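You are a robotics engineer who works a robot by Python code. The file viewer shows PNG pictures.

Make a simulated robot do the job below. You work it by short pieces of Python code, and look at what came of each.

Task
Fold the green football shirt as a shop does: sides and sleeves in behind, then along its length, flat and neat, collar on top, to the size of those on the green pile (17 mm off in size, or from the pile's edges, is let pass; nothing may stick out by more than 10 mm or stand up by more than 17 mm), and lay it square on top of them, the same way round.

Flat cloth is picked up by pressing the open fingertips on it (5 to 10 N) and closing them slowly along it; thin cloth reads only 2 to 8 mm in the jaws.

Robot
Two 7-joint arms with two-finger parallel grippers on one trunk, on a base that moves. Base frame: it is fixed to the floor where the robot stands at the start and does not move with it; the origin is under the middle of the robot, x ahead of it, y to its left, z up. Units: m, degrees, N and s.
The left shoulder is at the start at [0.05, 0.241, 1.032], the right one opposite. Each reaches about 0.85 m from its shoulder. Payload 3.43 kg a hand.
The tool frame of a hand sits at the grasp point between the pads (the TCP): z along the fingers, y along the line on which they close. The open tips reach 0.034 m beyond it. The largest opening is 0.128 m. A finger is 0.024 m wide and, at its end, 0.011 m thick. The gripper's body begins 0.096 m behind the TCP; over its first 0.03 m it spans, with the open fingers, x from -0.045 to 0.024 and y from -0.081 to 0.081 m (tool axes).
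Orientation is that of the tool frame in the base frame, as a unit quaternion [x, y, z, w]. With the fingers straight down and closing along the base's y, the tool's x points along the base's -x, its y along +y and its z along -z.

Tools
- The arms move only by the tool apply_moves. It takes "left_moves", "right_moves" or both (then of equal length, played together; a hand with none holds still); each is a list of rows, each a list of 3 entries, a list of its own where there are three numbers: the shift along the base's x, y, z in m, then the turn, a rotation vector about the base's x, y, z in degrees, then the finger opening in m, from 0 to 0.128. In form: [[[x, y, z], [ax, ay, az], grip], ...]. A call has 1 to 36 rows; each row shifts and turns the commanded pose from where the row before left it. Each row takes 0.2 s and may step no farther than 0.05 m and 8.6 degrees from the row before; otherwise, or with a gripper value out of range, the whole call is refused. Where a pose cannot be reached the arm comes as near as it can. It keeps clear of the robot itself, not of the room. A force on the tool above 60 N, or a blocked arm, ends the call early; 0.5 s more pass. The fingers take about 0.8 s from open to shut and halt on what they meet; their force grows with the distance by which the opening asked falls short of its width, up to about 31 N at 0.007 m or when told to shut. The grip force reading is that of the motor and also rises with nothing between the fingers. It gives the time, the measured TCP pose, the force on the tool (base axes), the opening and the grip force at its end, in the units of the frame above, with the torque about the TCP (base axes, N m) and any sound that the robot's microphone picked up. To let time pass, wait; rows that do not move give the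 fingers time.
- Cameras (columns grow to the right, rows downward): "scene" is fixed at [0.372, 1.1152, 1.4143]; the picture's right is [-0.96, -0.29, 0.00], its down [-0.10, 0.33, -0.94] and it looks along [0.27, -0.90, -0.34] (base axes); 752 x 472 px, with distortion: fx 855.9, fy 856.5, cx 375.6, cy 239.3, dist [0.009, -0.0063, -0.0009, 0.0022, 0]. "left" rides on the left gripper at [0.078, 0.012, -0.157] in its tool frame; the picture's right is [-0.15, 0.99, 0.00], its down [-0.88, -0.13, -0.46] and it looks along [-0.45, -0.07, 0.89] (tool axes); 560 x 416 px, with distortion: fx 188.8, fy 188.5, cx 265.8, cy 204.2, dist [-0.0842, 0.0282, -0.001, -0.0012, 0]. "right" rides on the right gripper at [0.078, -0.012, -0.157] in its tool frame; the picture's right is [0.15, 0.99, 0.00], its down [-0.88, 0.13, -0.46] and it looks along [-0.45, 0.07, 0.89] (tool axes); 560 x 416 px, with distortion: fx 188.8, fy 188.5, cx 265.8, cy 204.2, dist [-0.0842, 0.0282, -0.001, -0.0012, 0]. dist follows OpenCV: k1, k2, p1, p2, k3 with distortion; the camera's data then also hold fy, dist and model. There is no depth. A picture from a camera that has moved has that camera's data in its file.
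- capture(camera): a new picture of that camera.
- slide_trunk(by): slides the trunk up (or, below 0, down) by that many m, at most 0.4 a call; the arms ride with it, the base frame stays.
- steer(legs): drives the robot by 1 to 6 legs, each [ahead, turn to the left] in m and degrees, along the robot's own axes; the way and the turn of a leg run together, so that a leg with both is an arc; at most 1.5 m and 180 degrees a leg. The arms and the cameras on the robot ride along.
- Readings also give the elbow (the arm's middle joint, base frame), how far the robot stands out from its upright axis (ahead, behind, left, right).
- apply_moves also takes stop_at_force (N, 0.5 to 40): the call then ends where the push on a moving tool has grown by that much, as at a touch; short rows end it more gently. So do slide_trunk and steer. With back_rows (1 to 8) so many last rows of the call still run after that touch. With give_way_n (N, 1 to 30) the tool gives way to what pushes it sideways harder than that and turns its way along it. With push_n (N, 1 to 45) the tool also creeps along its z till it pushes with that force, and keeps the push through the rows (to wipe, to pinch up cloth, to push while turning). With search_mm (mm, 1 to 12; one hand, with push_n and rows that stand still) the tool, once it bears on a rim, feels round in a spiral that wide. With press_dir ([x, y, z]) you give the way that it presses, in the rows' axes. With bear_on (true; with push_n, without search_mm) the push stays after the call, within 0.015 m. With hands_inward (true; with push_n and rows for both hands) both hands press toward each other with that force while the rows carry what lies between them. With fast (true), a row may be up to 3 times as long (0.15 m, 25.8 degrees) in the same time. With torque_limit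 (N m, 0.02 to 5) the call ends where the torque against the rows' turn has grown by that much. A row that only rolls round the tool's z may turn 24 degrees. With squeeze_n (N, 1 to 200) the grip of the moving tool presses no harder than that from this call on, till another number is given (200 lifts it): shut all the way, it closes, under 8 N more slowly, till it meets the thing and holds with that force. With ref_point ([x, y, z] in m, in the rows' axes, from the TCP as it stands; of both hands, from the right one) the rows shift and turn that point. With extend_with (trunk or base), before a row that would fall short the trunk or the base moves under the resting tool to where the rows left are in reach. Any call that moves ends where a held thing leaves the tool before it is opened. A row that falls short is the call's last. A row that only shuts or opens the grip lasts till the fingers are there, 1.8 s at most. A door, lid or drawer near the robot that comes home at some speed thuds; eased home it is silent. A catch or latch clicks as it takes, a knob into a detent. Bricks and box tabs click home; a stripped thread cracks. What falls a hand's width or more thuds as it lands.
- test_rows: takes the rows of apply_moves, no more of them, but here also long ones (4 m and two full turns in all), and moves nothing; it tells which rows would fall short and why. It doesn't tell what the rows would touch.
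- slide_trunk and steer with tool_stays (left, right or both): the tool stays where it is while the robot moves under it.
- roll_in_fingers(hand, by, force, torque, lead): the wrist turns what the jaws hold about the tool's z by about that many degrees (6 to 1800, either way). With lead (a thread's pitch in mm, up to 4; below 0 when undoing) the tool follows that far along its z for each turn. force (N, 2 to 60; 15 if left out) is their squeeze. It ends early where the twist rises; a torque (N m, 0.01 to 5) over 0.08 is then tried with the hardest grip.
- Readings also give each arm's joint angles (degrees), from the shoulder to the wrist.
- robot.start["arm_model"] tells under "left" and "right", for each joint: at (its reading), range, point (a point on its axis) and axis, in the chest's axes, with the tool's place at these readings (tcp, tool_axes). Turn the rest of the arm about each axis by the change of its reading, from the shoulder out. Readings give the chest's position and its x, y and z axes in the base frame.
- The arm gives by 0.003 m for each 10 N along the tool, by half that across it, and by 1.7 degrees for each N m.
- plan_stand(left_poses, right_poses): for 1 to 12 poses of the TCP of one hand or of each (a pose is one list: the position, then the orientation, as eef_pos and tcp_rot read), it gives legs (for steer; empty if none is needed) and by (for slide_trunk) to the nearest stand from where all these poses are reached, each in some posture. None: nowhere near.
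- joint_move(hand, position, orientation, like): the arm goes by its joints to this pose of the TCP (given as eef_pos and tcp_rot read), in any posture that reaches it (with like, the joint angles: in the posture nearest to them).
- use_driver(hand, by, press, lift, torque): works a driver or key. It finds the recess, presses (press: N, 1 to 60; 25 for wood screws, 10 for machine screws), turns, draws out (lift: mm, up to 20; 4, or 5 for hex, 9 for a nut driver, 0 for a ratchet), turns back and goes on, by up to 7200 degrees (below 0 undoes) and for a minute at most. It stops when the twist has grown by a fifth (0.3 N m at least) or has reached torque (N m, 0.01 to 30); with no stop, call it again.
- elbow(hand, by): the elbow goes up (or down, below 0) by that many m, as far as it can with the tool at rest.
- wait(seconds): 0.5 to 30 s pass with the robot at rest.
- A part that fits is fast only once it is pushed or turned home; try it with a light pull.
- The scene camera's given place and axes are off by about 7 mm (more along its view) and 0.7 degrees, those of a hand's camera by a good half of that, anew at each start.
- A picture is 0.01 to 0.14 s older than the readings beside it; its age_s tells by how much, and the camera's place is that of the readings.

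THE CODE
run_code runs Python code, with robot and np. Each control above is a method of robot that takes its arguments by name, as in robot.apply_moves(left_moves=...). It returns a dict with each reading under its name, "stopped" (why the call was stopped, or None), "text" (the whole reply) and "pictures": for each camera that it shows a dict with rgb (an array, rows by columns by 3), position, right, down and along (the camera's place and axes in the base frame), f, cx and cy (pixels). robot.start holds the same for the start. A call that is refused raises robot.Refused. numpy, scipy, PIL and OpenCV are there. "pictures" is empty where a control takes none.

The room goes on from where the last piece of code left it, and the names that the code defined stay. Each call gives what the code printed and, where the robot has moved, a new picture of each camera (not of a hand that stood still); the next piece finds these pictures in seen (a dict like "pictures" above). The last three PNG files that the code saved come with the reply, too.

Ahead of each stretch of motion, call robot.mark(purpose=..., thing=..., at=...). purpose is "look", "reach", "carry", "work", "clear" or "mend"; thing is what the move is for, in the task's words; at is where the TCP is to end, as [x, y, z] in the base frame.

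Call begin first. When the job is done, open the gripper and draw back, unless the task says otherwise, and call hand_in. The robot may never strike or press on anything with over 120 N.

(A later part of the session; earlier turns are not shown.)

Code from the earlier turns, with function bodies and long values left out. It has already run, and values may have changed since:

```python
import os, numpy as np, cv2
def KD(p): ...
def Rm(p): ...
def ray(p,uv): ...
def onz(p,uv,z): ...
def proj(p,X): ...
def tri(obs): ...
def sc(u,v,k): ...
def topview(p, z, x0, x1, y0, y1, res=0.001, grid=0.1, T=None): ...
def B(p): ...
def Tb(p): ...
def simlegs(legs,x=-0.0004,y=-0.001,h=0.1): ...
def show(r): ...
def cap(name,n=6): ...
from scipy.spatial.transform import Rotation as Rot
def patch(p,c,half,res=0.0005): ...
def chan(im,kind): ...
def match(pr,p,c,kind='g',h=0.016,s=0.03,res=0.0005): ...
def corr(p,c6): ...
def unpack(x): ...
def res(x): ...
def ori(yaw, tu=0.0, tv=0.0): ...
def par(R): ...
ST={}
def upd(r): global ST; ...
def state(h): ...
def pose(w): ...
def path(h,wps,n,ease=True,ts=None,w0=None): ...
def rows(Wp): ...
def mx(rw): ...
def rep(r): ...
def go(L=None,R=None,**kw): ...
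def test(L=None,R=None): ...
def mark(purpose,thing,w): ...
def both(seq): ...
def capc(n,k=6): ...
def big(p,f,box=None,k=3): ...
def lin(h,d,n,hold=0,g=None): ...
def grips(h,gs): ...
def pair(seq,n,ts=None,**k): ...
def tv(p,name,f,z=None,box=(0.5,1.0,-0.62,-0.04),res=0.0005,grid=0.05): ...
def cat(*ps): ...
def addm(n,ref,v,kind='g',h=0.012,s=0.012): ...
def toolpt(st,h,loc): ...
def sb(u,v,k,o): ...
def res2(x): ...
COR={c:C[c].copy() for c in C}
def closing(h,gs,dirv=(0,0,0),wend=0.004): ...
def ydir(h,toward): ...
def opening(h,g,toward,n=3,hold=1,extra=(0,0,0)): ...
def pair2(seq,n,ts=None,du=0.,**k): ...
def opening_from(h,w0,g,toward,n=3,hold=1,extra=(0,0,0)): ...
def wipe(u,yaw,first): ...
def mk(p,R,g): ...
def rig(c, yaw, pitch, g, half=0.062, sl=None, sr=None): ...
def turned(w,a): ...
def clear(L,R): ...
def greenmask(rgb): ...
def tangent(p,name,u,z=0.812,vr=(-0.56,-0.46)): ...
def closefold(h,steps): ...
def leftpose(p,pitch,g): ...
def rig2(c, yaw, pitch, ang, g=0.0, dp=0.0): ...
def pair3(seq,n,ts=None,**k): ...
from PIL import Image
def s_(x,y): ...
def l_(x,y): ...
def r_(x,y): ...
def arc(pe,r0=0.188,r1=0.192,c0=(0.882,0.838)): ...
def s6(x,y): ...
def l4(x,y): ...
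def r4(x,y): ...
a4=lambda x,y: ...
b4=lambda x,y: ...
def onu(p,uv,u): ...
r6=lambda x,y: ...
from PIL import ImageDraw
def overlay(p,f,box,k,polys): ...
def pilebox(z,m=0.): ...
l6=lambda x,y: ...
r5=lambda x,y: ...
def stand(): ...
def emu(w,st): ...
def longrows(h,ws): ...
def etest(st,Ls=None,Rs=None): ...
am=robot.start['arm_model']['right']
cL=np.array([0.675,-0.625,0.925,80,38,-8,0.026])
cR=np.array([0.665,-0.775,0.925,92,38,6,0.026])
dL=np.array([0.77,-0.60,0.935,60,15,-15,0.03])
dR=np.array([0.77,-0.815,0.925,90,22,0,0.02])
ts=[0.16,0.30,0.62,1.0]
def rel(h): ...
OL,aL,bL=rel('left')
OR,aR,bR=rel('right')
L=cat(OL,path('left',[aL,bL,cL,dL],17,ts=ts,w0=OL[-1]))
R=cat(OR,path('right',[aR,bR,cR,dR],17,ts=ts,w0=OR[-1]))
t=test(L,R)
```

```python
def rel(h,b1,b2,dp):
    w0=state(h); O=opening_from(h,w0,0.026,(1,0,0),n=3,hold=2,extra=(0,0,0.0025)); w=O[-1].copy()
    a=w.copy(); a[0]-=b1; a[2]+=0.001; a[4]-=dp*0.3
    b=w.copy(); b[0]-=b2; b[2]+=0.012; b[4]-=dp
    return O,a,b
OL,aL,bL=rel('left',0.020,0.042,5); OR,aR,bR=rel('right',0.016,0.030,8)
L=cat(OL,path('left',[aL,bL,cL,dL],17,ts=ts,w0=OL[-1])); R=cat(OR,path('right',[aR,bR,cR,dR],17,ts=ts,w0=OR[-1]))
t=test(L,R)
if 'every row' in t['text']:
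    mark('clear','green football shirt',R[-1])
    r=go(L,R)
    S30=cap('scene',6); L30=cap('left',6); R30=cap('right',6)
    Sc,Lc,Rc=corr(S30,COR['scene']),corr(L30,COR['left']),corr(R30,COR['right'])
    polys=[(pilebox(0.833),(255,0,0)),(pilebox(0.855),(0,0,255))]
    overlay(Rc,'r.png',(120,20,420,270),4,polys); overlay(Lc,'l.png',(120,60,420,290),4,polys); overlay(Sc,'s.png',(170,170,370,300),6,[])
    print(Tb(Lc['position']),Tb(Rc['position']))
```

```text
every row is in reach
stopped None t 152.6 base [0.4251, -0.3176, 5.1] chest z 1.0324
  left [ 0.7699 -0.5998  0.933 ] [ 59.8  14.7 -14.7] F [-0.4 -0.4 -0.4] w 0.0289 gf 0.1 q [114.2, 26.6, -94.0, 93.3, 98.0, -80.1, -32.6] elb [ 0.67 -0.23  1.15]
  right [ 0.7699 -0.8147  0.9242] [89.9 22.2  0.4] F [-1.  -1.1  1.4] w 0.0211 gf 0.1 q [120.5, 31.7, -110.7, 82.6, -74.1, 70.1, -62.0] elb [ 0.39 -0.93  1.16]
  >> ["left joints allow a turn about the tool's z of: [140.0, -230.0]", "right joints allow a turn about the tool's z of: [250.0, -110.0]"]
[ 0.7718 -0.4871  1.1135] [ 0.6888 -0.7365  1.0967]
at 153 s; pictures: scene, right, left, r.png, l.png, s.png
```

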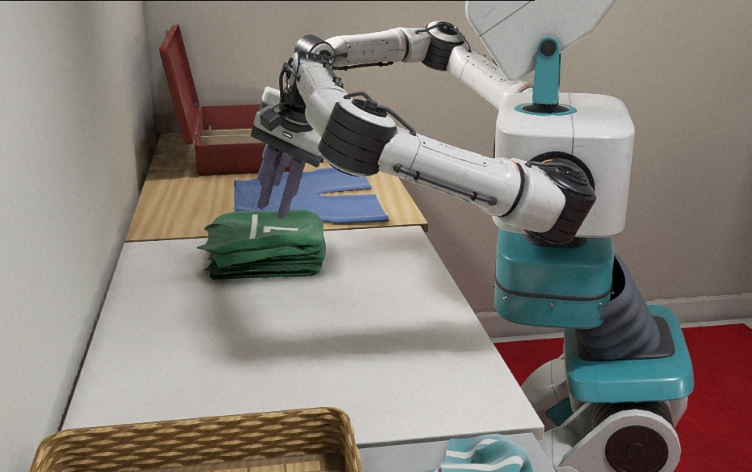

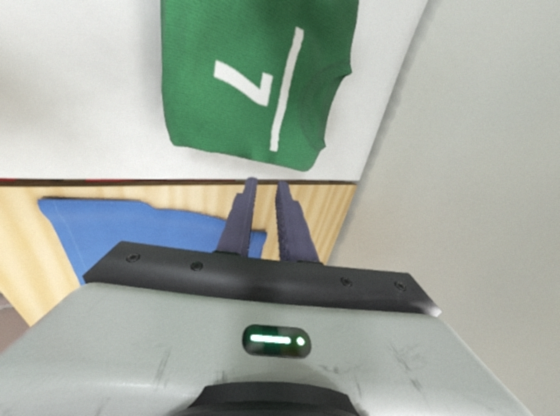

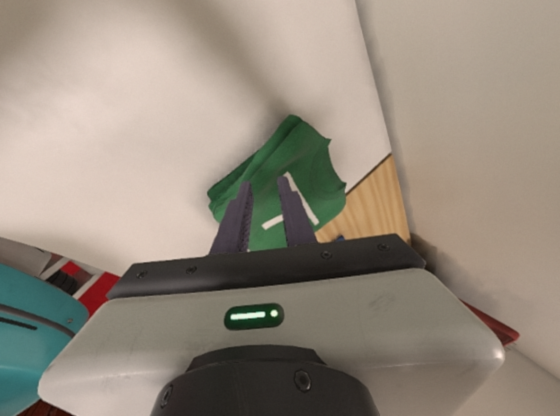

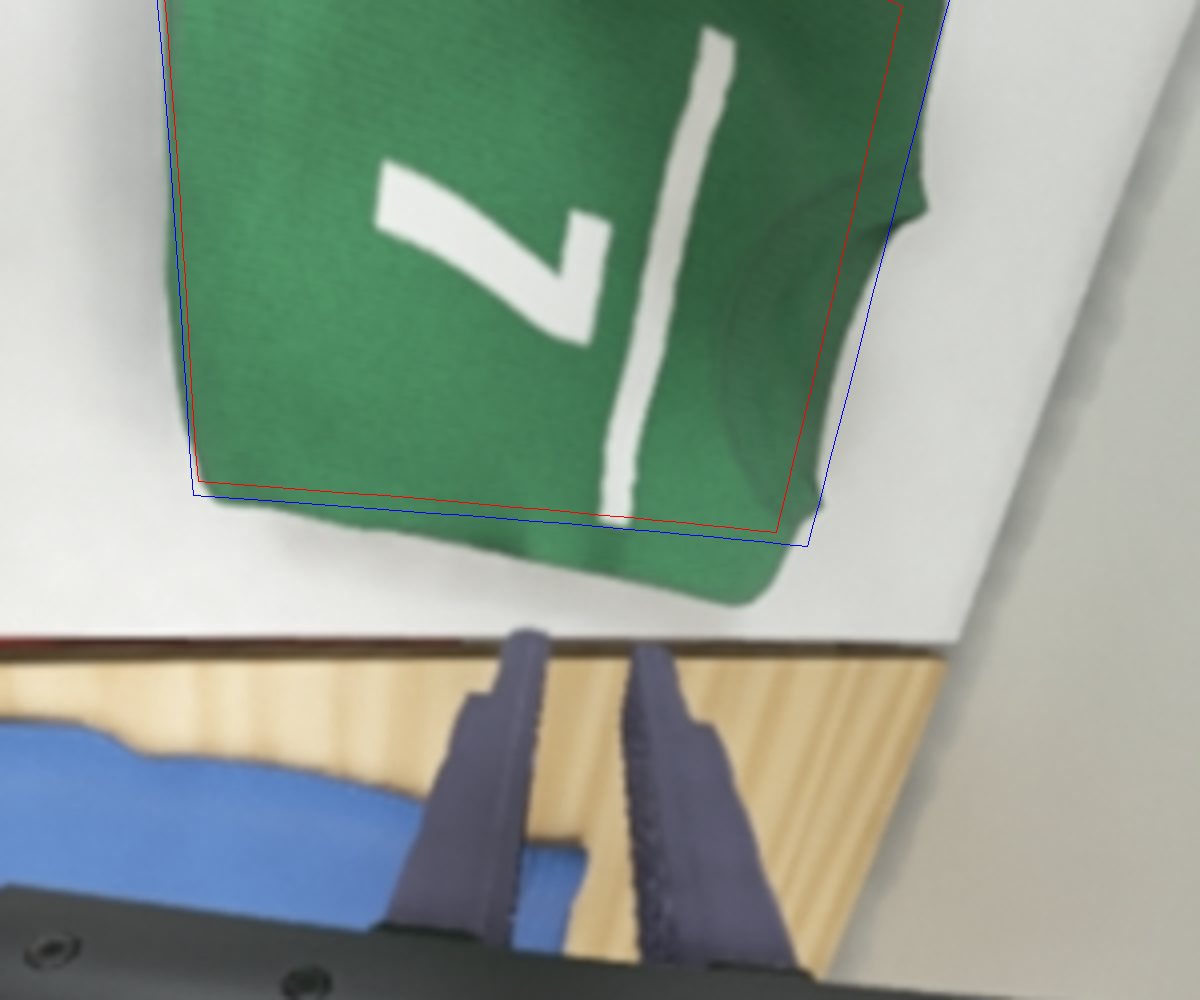

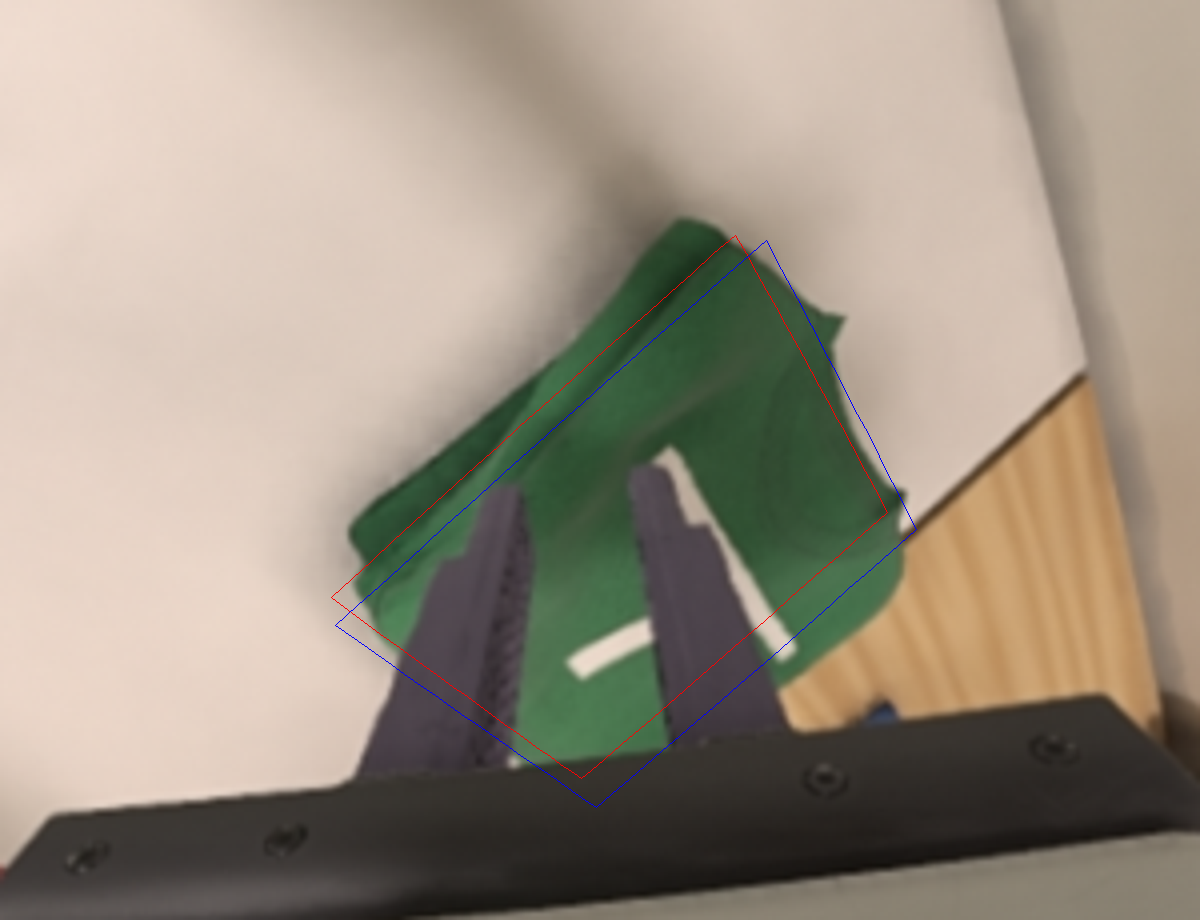

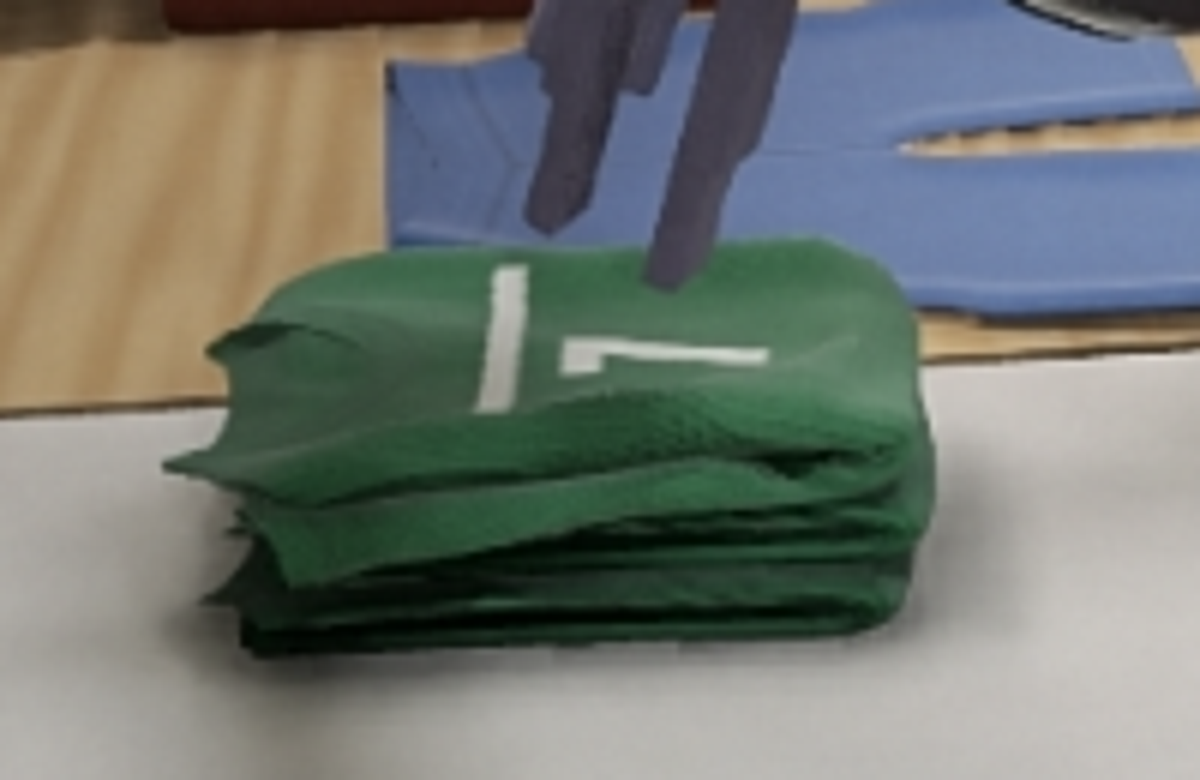

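```python
def tv2(p,z,box=(0.63,0.95,-0.85,-0.55),res=0.0004,pile=None):
    im=Image.fromarray(topview(p,z,*box,res=res,grid=0.02,T=B)); d=ImageDraw.Draw(im)
    P=np.array(pile if pile is not None else pilebox(0)); d.line([((box[3]-q[1])/res,(box[1]-q[0])/res) for q in P],fill=(255,0,0))
    return im
def side(ims):
    W=Image.new('RGB',(sum(i.width for i in ims),max(i.height for i in ims))); x=0
    for i in ims: W.paste(i,(x,0)); x+=i.width
    return W
side([tv2(Lc,0.848),tv2(Rc,0.856)]).save('all.png')
l4=lambda x,y: np.array([120+x/4-.375,60+y/4-.375]); r4=lambda x,y: np.array([120+x/4-.375,20+y/4-.375])
for nm,obs in [('neck L',[(Sc,s6(163,467)),(Lc,l4(847,317)),(Rc,r4(928,210))]),('neck R',[(Sc,s6(205,350)),(Lc,l4(907,492)),(Rc,r4(825,507))]),
   ('bar L',[(Sc,s6(493,412)),(Lc,l4(662,453)),(Rc,r4(720,34))]),('bar R',[(Sc,s6(512,267)),(Lc,l4(789,657)),(Rc,r4(617,523))]),('7 foot',[(Sc,s6(768,357)),(Lc,l4(573,668)),(Rc,r4(380,193))]),
   ('hem L',[(Sc,s6(275,555)),(Lc,l4(685,217))]),('hem L top',[(Sc,s6(250,515)),(Lc,l4(718,230))]),('shoulder R',[(Lc,l4(900,590)),(Rc,r4(750,603))])]:
    X,e=tri(obs); print(nm,np.round(Tb(X),4),e)
big(L30,'l.png',(195,100,355,260),7)
```

```text
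neck L [ 0.9099 -0.6693  0.8455] [array([-0.1, -0.9]), array([-0.1, -1.1]), array([-1.3,  0.6])]
neck R [ 0.8997 -0.776   0.8445] [array([ 0.1, -0.5]), array([ 0.4, -0.6]), array([-0.9,  0. ])]
bar L [ 0.8086 -0.6486  0.8625] [array([-0. ,  0.3]), array([0.4, 0.3]), array([-0.1, -0.6])]
bar R [ 0.7984 -0.7846  0.8648] [array([ 0.2, -0.7]), array([ 0.4, -0.9]), array([-1.1,  0. ])]
7 foot [ 0.7202 -0.7034  0.8564] [array([ 0.2, -0.2]), array([ 0.2, -0.4]), array([-0.5, -0.1])]
hem L [ 0.8734 -0.5913  0.8425] [array([0.9, 0.3]), array([ 1. , -0.5])]
hem L top [ 0.8793 -0.6004  0.8516] [array([1.4, 0.5]), array([ 1.7, -0.8])]
shoulder R [ 0.8648 -0.8127  0.8592] [array([ 0.1, -0. ]), array([-0.2, -0.1])]
at 153 s; pictures: all.png, l.png
```

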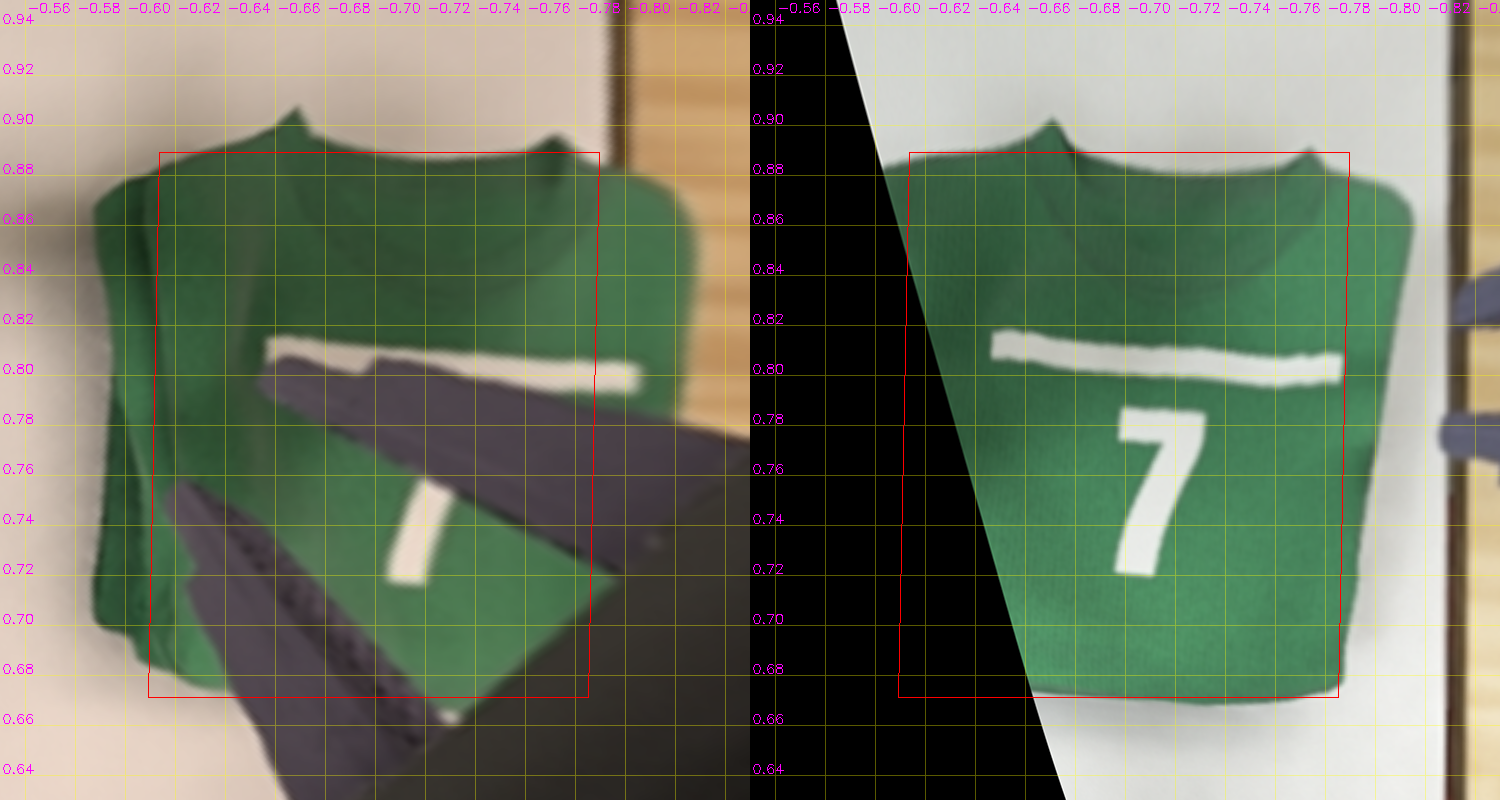

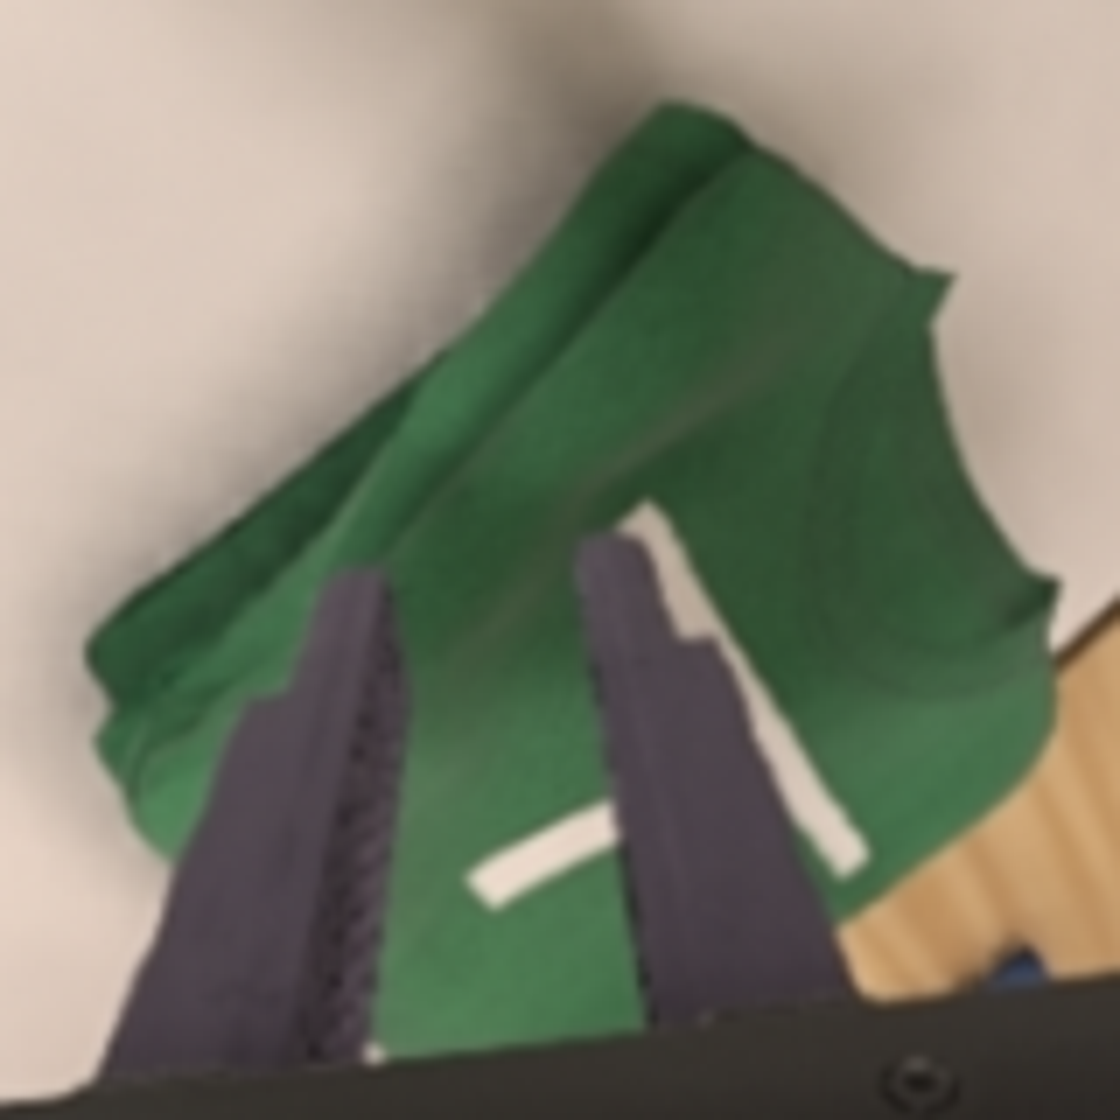

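```python
def oriE(az,th,ph,flip=False):
    # az: direction of the cloth's edge; th: lean along the edge (toward az); ph: lean across it (to the right of az, >0)
    D=Rot.from_matrix(np.diag([1.,-1,-1]))
    R=Rot.from_euler('z',az,degrees=True)*Rot.from_euler('x',-ph,degrees=True)*Rot.from_euler('y',-th,degrees=True)*(Rot.from_euler('z',180,degrees=True) if flip else Rot.identity())*D
    return R
aside=mk([0.74,-0.93,0.93],oriE(0,25,-30),0.04)
for az,th,ph in [(-10,25,10),(-15,30,10),(-20,35,10),(-25,35,8),(-20,40,12),(-25,40,10),(-30,40,10)]:
    R_=oriE(az,th,ph); w=mk([0.84,-0.80,0.85],R_,0.04); w2=w.copy(); w2[2]+=0.05
    L=path('left',[w2,w],20); R=path('right',[aside],20)
    print(az,th,ph,np.round(R_.as_matrix()[:,2],2),np.round(R_.as_matrix()[:,1],2),end=' '); t=robot.test_rows(left_moves=rows(L),right_moves=rows(R)); print(t['text'][:200])
```

```text
-10 25 10 [ 0.39 -0.23 -0.89] [-0.17 -0.97  0.17] left hand would fall short: row 14, 15 (row 14: the arm would meet the robot's body; short by 0.007 m and 2.0 degrees; the last pose is in reach with the trunk moved by 0.05 m; with extend_with the ro
-15 30 10 [ 0.44 -0.27 -0.85] [-0.25 -0.95  0.17] every row is in reach
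-20 35 10 [ 0.49 -0.33 -0.81] [-0.34 -0.93  0.17] every row is in reach
-25 35 8 [ 0.47 -0.35 -0.81] [-0.42 -0.9   0.14] every row is in reach
-20 40 12 [ 0.55 -0.37 -0.75] [-0.33 -0.92  0.21] every row is in reach
-25 40 10 [ 0.53 -0.39 -0.75] [-0.42 -0.89  0.17] every row is in reach
-30 40 10 [ 0.49 -0.44 -0.75] [-0.49 -0.85  0.17] every row is in reach
at 153 s; pictures: scene
```

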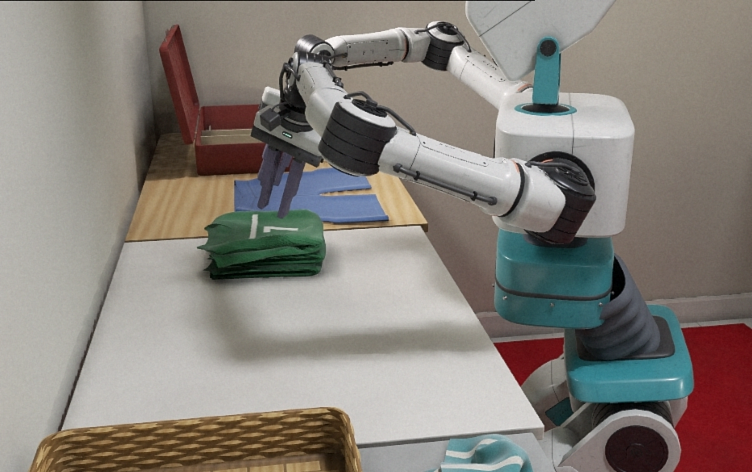

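```python
aside=mk([0.80,-0.93,0.90],oriE(5,35,-35),0.04)
for az,th,ph in [(-15,30,0),(-15,35,0),(-20,35,0),(-20,38,2),(-22,40,0),(-15,40,0)]:
    R_=oriE(az,th,ph); w=mk([0.842,-0.803,0.852],R_,0.042); w2=w.copy(); w2[2]+=0.045
    L=path('left',[w2,w],20); R=path('right',[aside],20)
    print(az,th,ph,round(clear(L,R),3),end=' '); t=robot.test_rows(left_moves=rows(L),right_moves=rows(R)); print(t['text'][:260])
for az,th,ph in [(0,20,0),(0,25,0),(0,30,0)]:
    w=mk([0.835,-0.78,0.846],oriE(az,th,ph),0.042); R=path('right',[aside,w],20); print(az,th,ph,robot.test_rows(right_moves=rows(R))['text'][:200])
```

```text
-15 30 0 0.013 left hand would fall short: row 12, 13, 14, 15 (row 12: the arm would meet the robot's body; short by 0.011 m and 4.0 degrees; no clear posture reaches the last pose from here; it does with the base 0.1 m ahead and 0.0 to the left; it does with the tool turned
-15 35 0 0.012 left hand would fall short: row 13, 14, 15, 16, 17, 18, 19, 20 (row 13: the arm would meet the robot's body; short by 0.007 m and 2.0 degrees; no clear posture reaches the last pose from here; it does with the base 0.1 m ahead and 0.0 to the left; it does with
-20 35 0 0.017 left hand would fall short: row 16 (row 16: the arm would meet the robot's body; short by 0.005 m and 1.0 degrees; the last pose is in reach with the trunk moved by 0.05 m; with extend_with the robot looks for a place from which the rows are in reach)
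-20 38 2 0.022 every row is in reach
-22 40 0 0.023 every row is in reach
-15 40 0 0.01 left hand would fall short: row 16, 17 (row 16: the arm would meet the robot's body; short by 0.005 m and 1.0 degrees; no clear posture reaches the last pose from here; it does with the base 0.1 m ahead and 0.0 to the left; it does with the tool turned by [3.0
0 20 0 every row is in reach
0 25 0 every row is in reach
0 30 0 every row is in reach
at 153 s; pictures: scene
```

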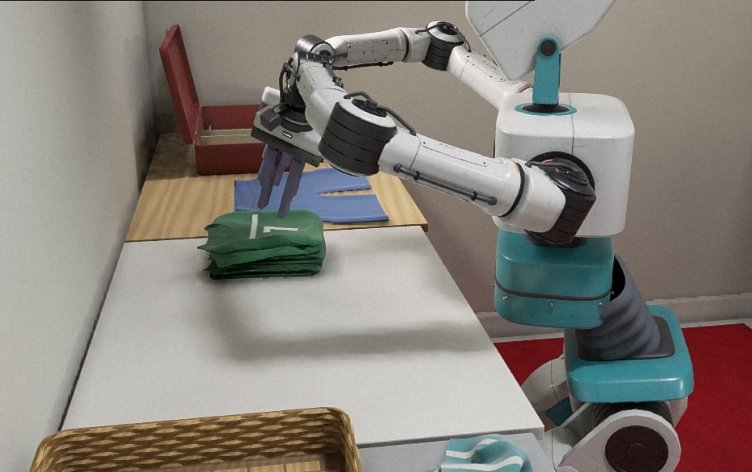

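```python
def onv(p,uv,v):
    d=ray(p,np.array(uv,float))[0]; o=np.array(p['position']); a=Tb(o); b=Tb(o+d)-a; return np.round(a+b*(v-a[1])/b[1],3)
for nm,uv in [('teal front low',(496,300)),('teal bottom front',(505,319)),('teal bottom',(560,328)),('white front',(493,215)),('box front top',(566,335)),('box front low',(570,390)),('bellows',(580,340))]:
    print(nm,[onv(Sc,uv,v) for v in (-0.36,-0.42,-0.48)])
big(S30,'s.png',(470,180,752,472),4)
W=Image.new('RGB',(1120,832))
for i,k in enumerate(['L1','R1','L2','R2']): W.paste(Image.fromarray(globals()[k]['rgb']),((i%2)*560,(i//2)*416))
W.save('all.png')
print(robot.start['text'][-1500:])
```

```text
teal front low [array([ 0.43, -0.36,  0.84]), array([ 0.411, -0.42 ,  0.812]), array([ 0.392, -0.48 ,  0.783])]
teal bottom front [array([ 0.413, -0.36 ,  0.805]), array([ 0.393, -0.42 ,  0.775]), array([ 0.373, -0.48 ,  0.745])]
teal bottom [array([ 0.319, -0.36 ,  0.781]), array([ 0.294, -0.42 ,  0.75 ]), array([ 0.269, -0.48 ,  0.718])]
white front [array([ 0.442, -0.36 ,  0.984]), array([ 0.423, -0.42 ,  0.963]), array([ 0.404, -0.48 ,  0.942])]
box front top [array([ 0.308, -0.36 ,  0.768]), array([ 0.282, -0.42 ,  0.736]), array([ 0.257, -0.48 ,  0.703])]
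box front low [array([ 0.293, -0.36 ,  0.663]), array([ 0.266, -0.42 ,  0.625]), array([ 0.24 , -0.48 ,  0.588])]
bellows [array([ 0.283, -0.36 ,  0.756]), array([ 0.256, -0.42 ,  0.724]), array([ 0.229, -0.48 ,  0.691])]
time: 0.0
left_eef_pos: [0.3215, 0.1881, 1.1317]
left_tcp_rot: [-0.001, 1.0, 0.001, -0.002]
left_wrist_force: [0.0, 0.0, 0.0]
left_torque: [0.0, 0.0, 0.0]
left_gripper_width: 0.1279
left_finger_force: 0.1
left_joint angles: [160.3, 36.7, -116.6, 96.6, 145.1, -105.4, 54.2]
left_elbow: [0.146, 0.412, 1.273]
right_eef_pos: [0.3984, -0.1873, 1.1034]
right_tcp_rot: [0.001, 1.0, 0.001, 0.0]
right_wrist_force: [0.0, 0.0, 0.0]
right_torque: [0.0, 0.0, 0.0]
right_gripper_width: 0.1279
right_finger_force: 0.1
right_joint angles: [154.1, 30.6, -124.1, 87.6, -38.8, 99.4, -135.4]
right_elbow: [0.18, -0.385, 1.274]
trunk travel left (down, up): [-0.203, 0.198]
robot x, y, heading: [-0.0004, -0.001, 0.1]
stands out: [0.45, 0.28, 0.48, 0.46]
chest position: [-0.0, -0.0, 1.0316]
chest axes: [[1.0, 0.0, 0.0], [0.0, 1.0, 0.0], [0.0, 0.0, 1.0]]
at 153 s; pictures: s.png, all.png
```

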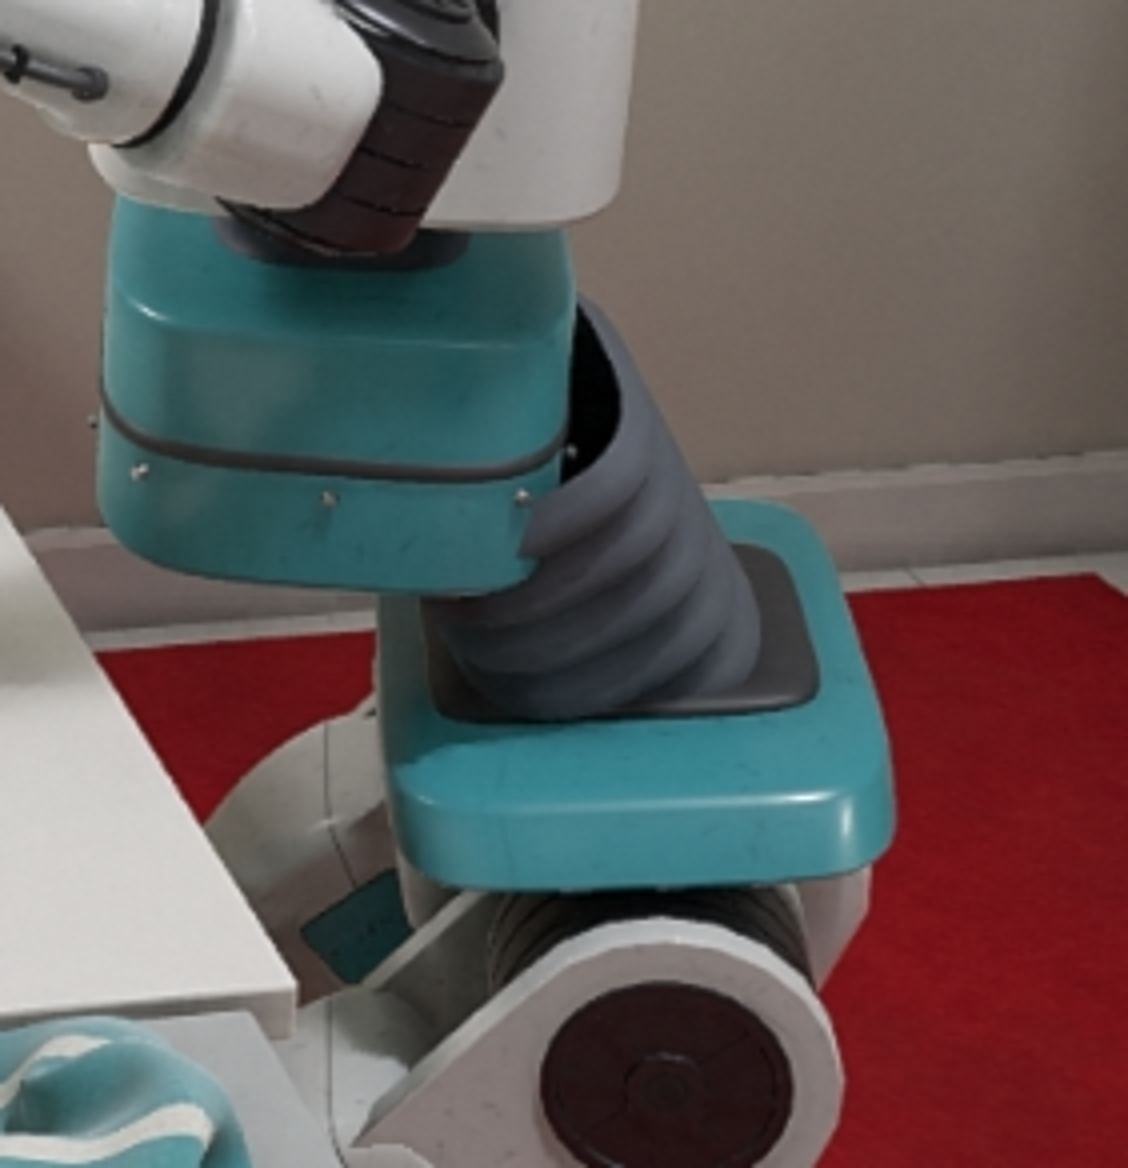

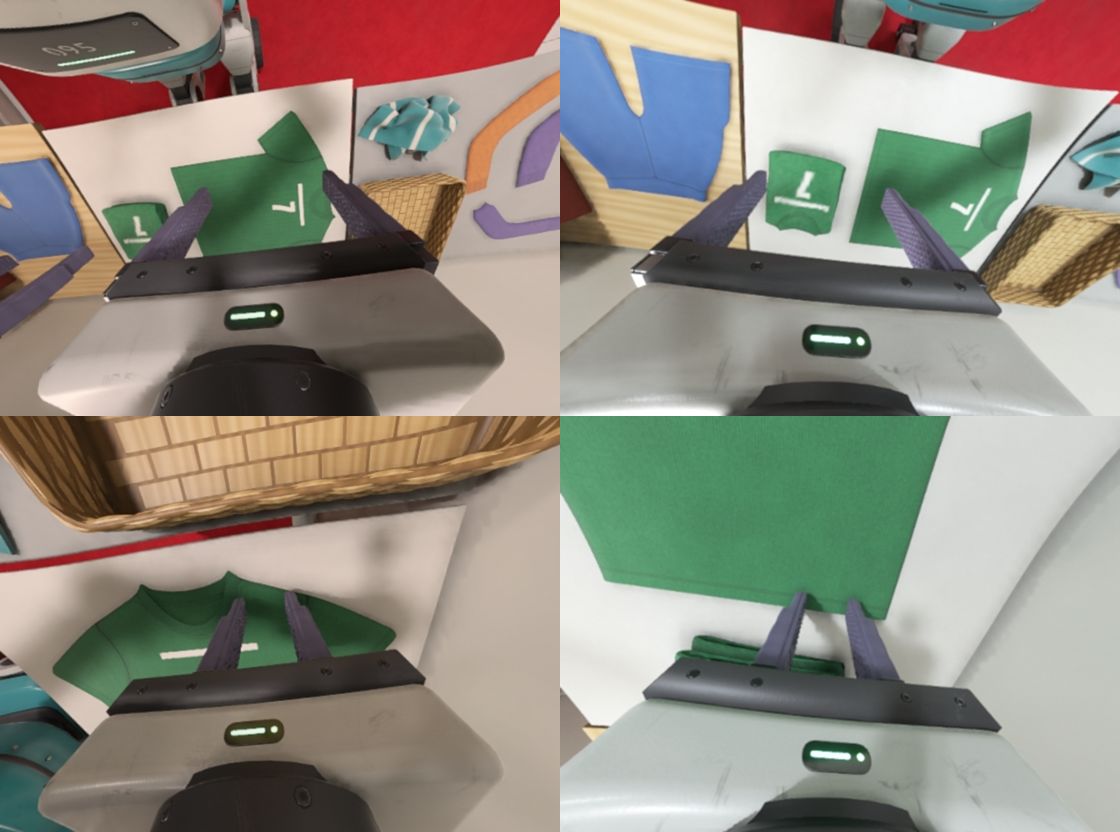

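```python
def tst(Ls=None,Rs=None,n=300):
    a={}
    if Ls is not None: a['left_moves']=rows(longrows('left',Ls))
    if Rs is not None: a['right_moves']=rows(longrows('right',Rs))
    return robot.test_rows(**a)['text'][:n]
gA=mk([0.842,-0.803,0.853],oriE(-20,37,2),0.042); preA=gA.copy(); preA[2]+=0.04
up1=mk([0.825,-0.775,0.92],oriE(-15,35,5),0)
for pres in [mk([0.69,-0.66,0.99],oriE(20,20,15),0),mk([0.69,-0.66,0.99],oriE(0,20,20),0),mk([0.70,-0.65,0.99],oriE(40,10,20),0)]:
    gB=mk([0.835,-0.78,0.846],oriE(0,20,0),0.042)
    hl=mk([0.70,-0.36,1.15],oriE(80,15,15),0); hr=mk([0.70,-0.75,1.15],oriE(-85,5,-15),0)
    print(tst([preA,gA,up1,pres,pres,hl],[aside,aside,aside,aside,gB,hr]),round(clear([pres],[gB]),3))
```

```text
every row is in reach 0.027
every row is in reach 0.051
every row is in reach 0.029
at 153 s; pictures: scene
```

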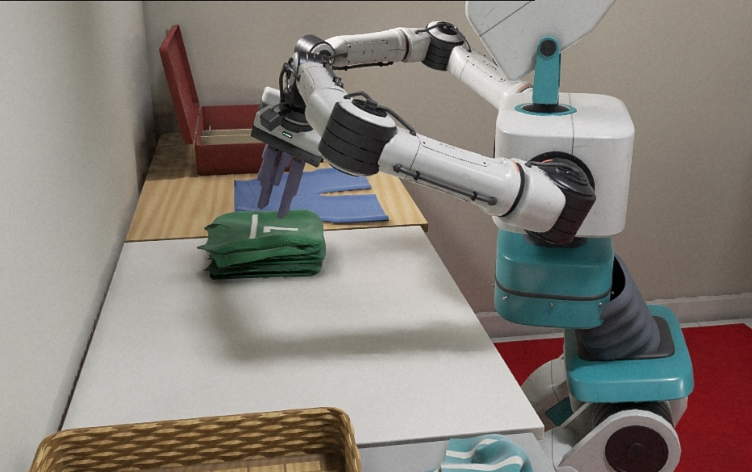

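```python
aside=mk([0.79,-0.93,0.89],oriE(5,33,-40),0.042)
preA=gA.copy(); preA[2]=0.888
midL=mk([0.80,-0.68,0.935],oriE(15,25,14),0.042)
L=path('left',[midL,preA],16,ts=[0.5,1]); R=path('right',[mk([0.78,-0.91,0.915],oriE(40,28,-25)*Rot.from_euler('z',0,degrees=True),0.042),aside],16,ts=[0.45,1])
t=test(L,R); print(mx(rows(L)),mx(rows(R)),round(clear(L,R),3)); print(np.round(R[::3],3))
```

```text
right hand would fall short: row 6, 7, 8, 9, 10, 11, 12, 13 (row 6: joint 4 at its end (1 is at the shoulder); short by 0.017 m and 10.0 degrees; another posture of the arm reaches the last pose; with extend_with the robot looks for a place from which the rows are in reach)
(np.float64(0.0219), np.float64(7.28)) (np.float64(0.0243), np.float64(14.12)) 0.091
[[ 0.77  -0.815  0.924 89.91  22.232  0.422  0.02 ]
 [ 0.773 -0.851  0.922 71.358 14.734 14.88   0.029]
 [ 0.778 -0.899  0.918 43.676  8.025 33.225  0.041]
 [ 0.782 -0.917  0.911 22.339  8.687 36.92   0.042]
 [ 0.787 -0.927  0.901  4.675 17.468 37.87   0.042]
 [ 0.79  -0.93   0.891 -6.606 31.065 38.154  0.042]]
at 153 s; pictures: scene
```

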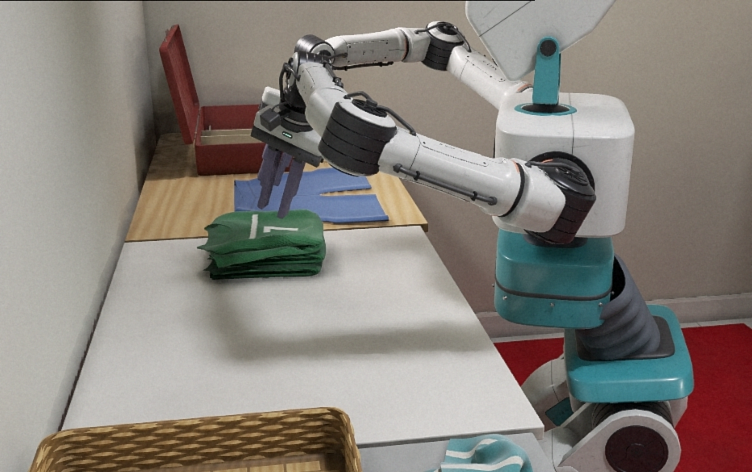

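```python
midR=np.array([0.78,-0.885,0.912,45,29,18,0.042])
L=path('left',[midL,preA],18,ts=[0.52,1]); R=path('right',[midR,aside],18,ts=[0.47,1])
t=test(L,R); print(mx(rows(L)),mx(rows(R)),round(clear(L,R),3))
if 'every row' in t['text'] and mx(rows(R))[1]<8.6 and clear(L,R)>0.02:
    mark('mend','green football shirt',L[-1])
    r=go(L,R)
    S31=cap('scene',4); L31=cap('left',6); R31=cap('right',6)
    Sc,Lc,Rc=corr(S31,COR['scene']),corr(L31,COR['left']),corr(R31,COR['right'])
    polys=[(pilebox(0.835),(255,0,0))]
    overlay(Rc,'r.png',(150,60,400,260),5,polys); overlay(Lc,'l.png',(150,80,400,270),5,polys)
    print(Tb(Lc['position']),Tb(Rc['position']))
```

```text
every row is in reach
(np.float64(0.0203), np.float64(6.1)) (np.float64(0.0122), np.float64(7.38)) 0.091
stopped None t 156.7 base [0.4251, -0.3176, 5.1] chest z 1.0319
  left [ 0.8419 -0.8029  0.8878] [-19.3  34.  -14.3] F [-1.   0.6  1.1] w 0.0419 gf 0.1 q [105.2, -14.8, -103.1, 46.0, 80.0, -69.0, -113.9] elb [ 0.62 -0.45  1.1 ]
  right [ 0.7901 -0.9298  0.8898] [-7.1 31.8 38.6] F [-2.8  1.1 -0.8] w 0.0421 gf 0.3 q [98.0, 41.3, -102.1, 43.4, -33.0, 74.0, -18.7] elb [ 0.38 -0.98  1.06]
  >> ["left joints allow a turn about the tool's z of: [50.0, -290.0]", "right joints allow a turn about the tool's z of: [200.0, -160.0]"]
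[ 0.7906 -0.7892  1.0941] [ 0.7649 -1.0539  1.0505]
at 157 s; pictures: scene, right, left, r.png, l.png
```

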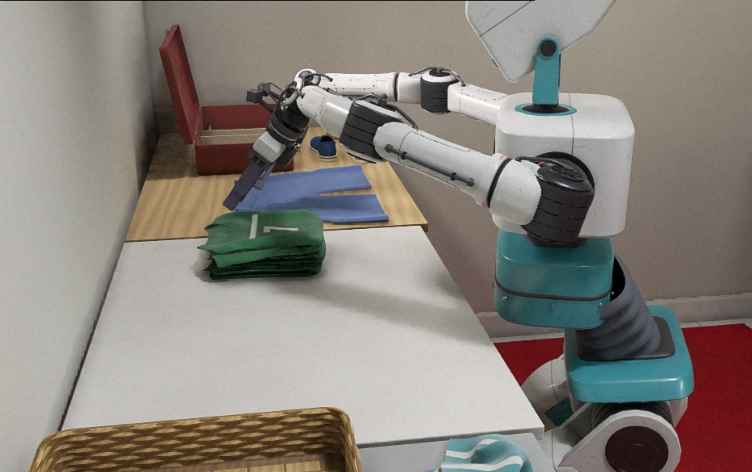

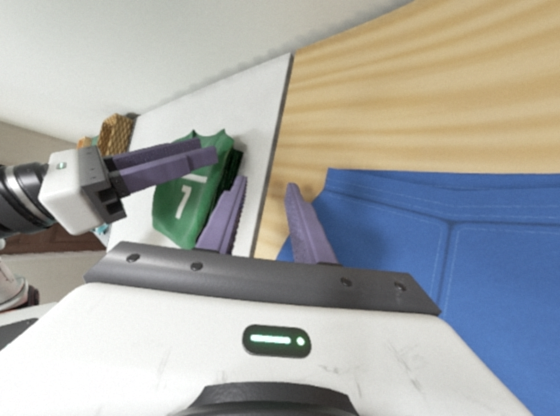

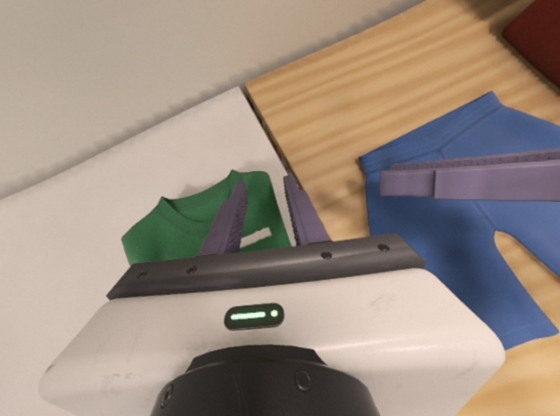

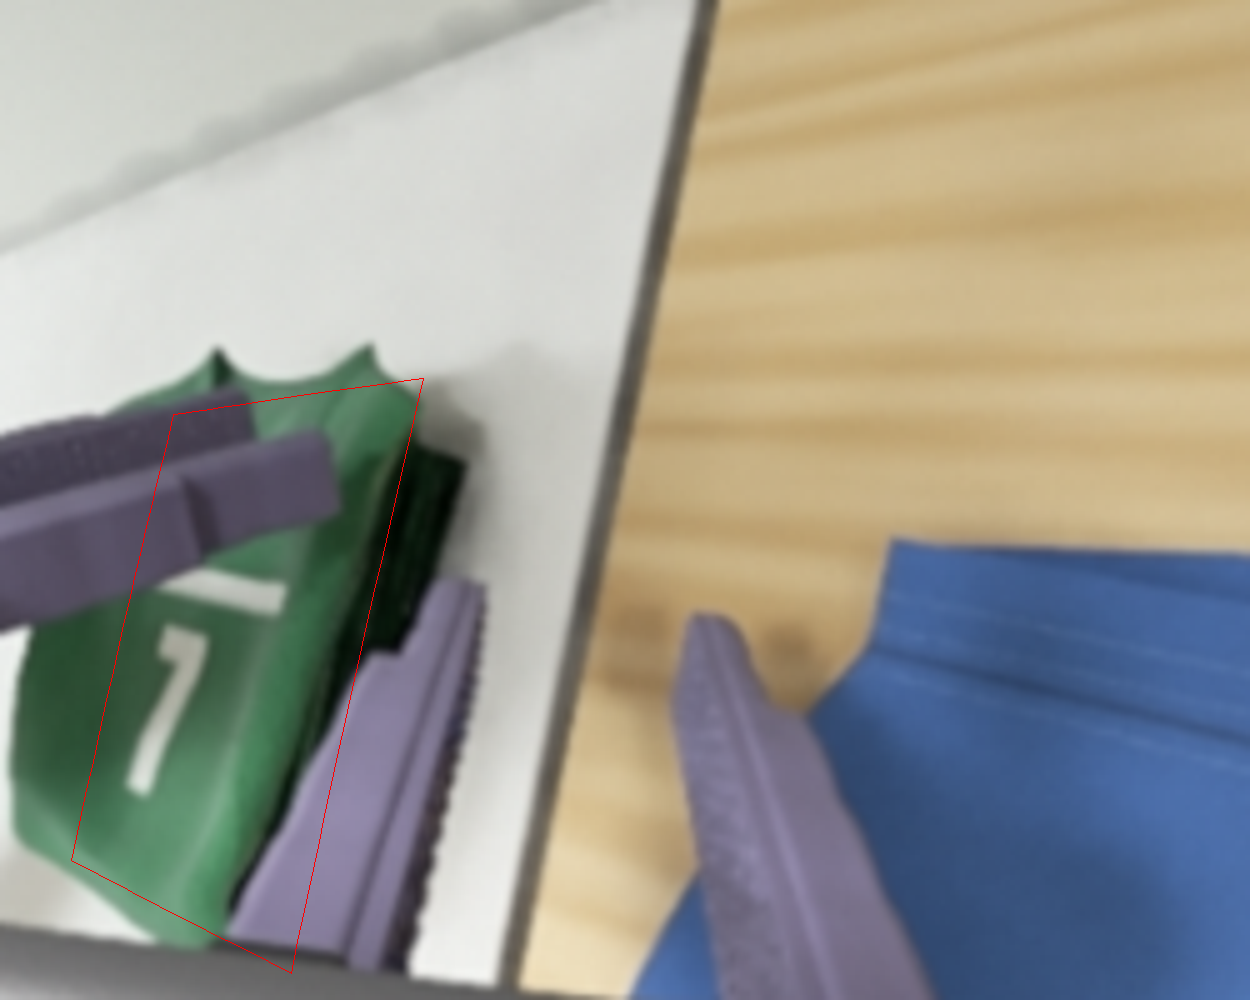

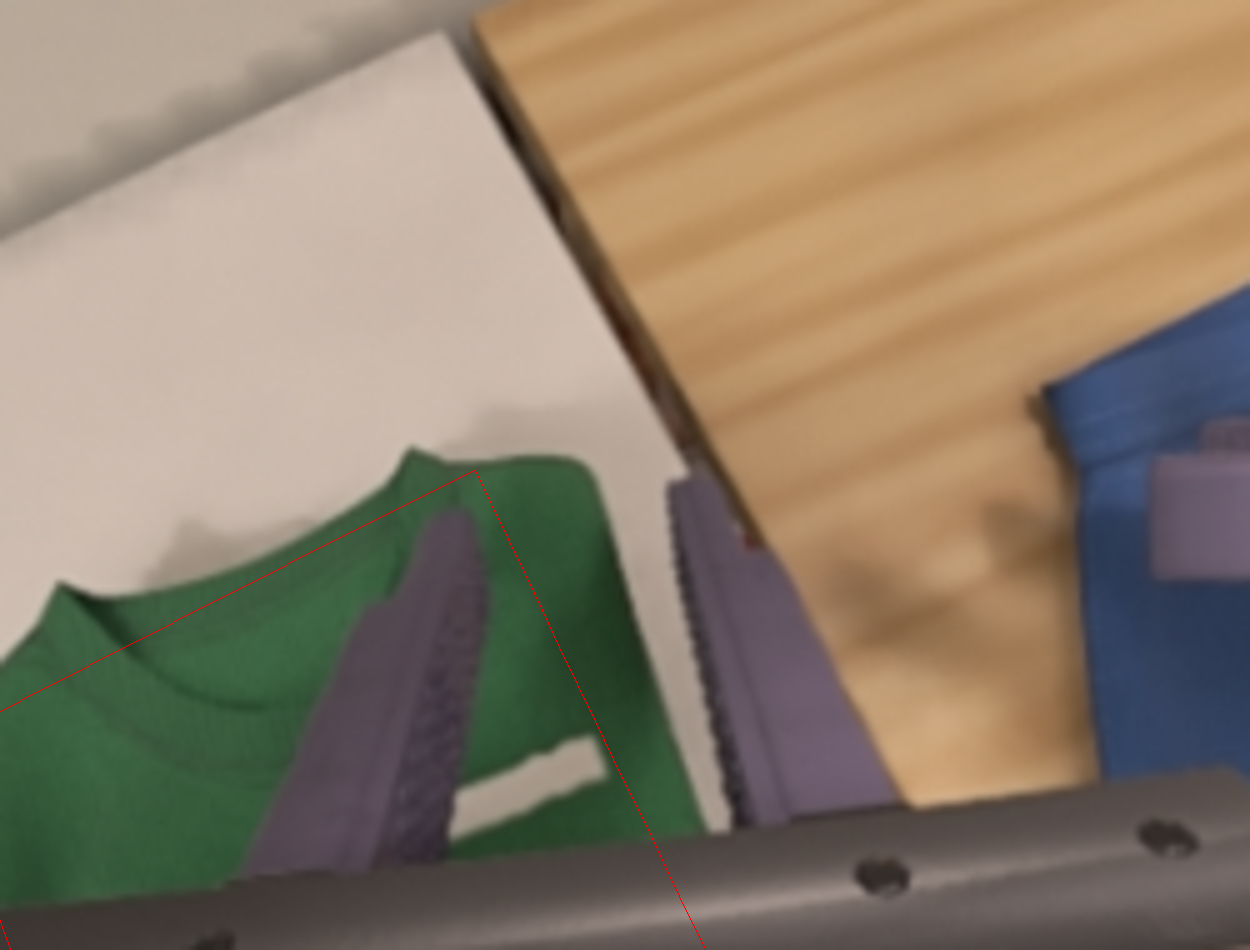

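```python
def gam(p,g=0.6):
    q=dict(p); q['rgb']=np.clip((p['rgb']/255.)**g*255,0,255).astype(np.uint8); return q
overlay(gam(Rc),'r.png',(180,115,260,255),8,[([(0.68,-0.789,0.838),(0.88,-0.789,0.838)],(255,0,0)),([(0.68,-0.80,0.843),(0.88,-0.80,0.843)],(0,0,255))])
tv2(Lc,0.856,box=(0.76,0.92,-0.85,-0.69),res=0.0002).save('l.png')
w=state('left'); R_=ori(*w[3:6]); 
for s in (1,-1):
    for x in (-0.012,0.012): print(s,x,np.round(w[:3]+R_.apply([x,s*0.021,0]),4))
```

```text
1 -0.012 [ 0.8256 -0.8196  0.8814]
1 0.012 [ 0.8438 -0.8257  0.8958]
-1 -0.012 [ 0.8399 -0.7802  0.8798]
-1 0.012 [ 0.8582 -0.7862  0.8942]
at 157 s; pictures: r.png, l.png
```

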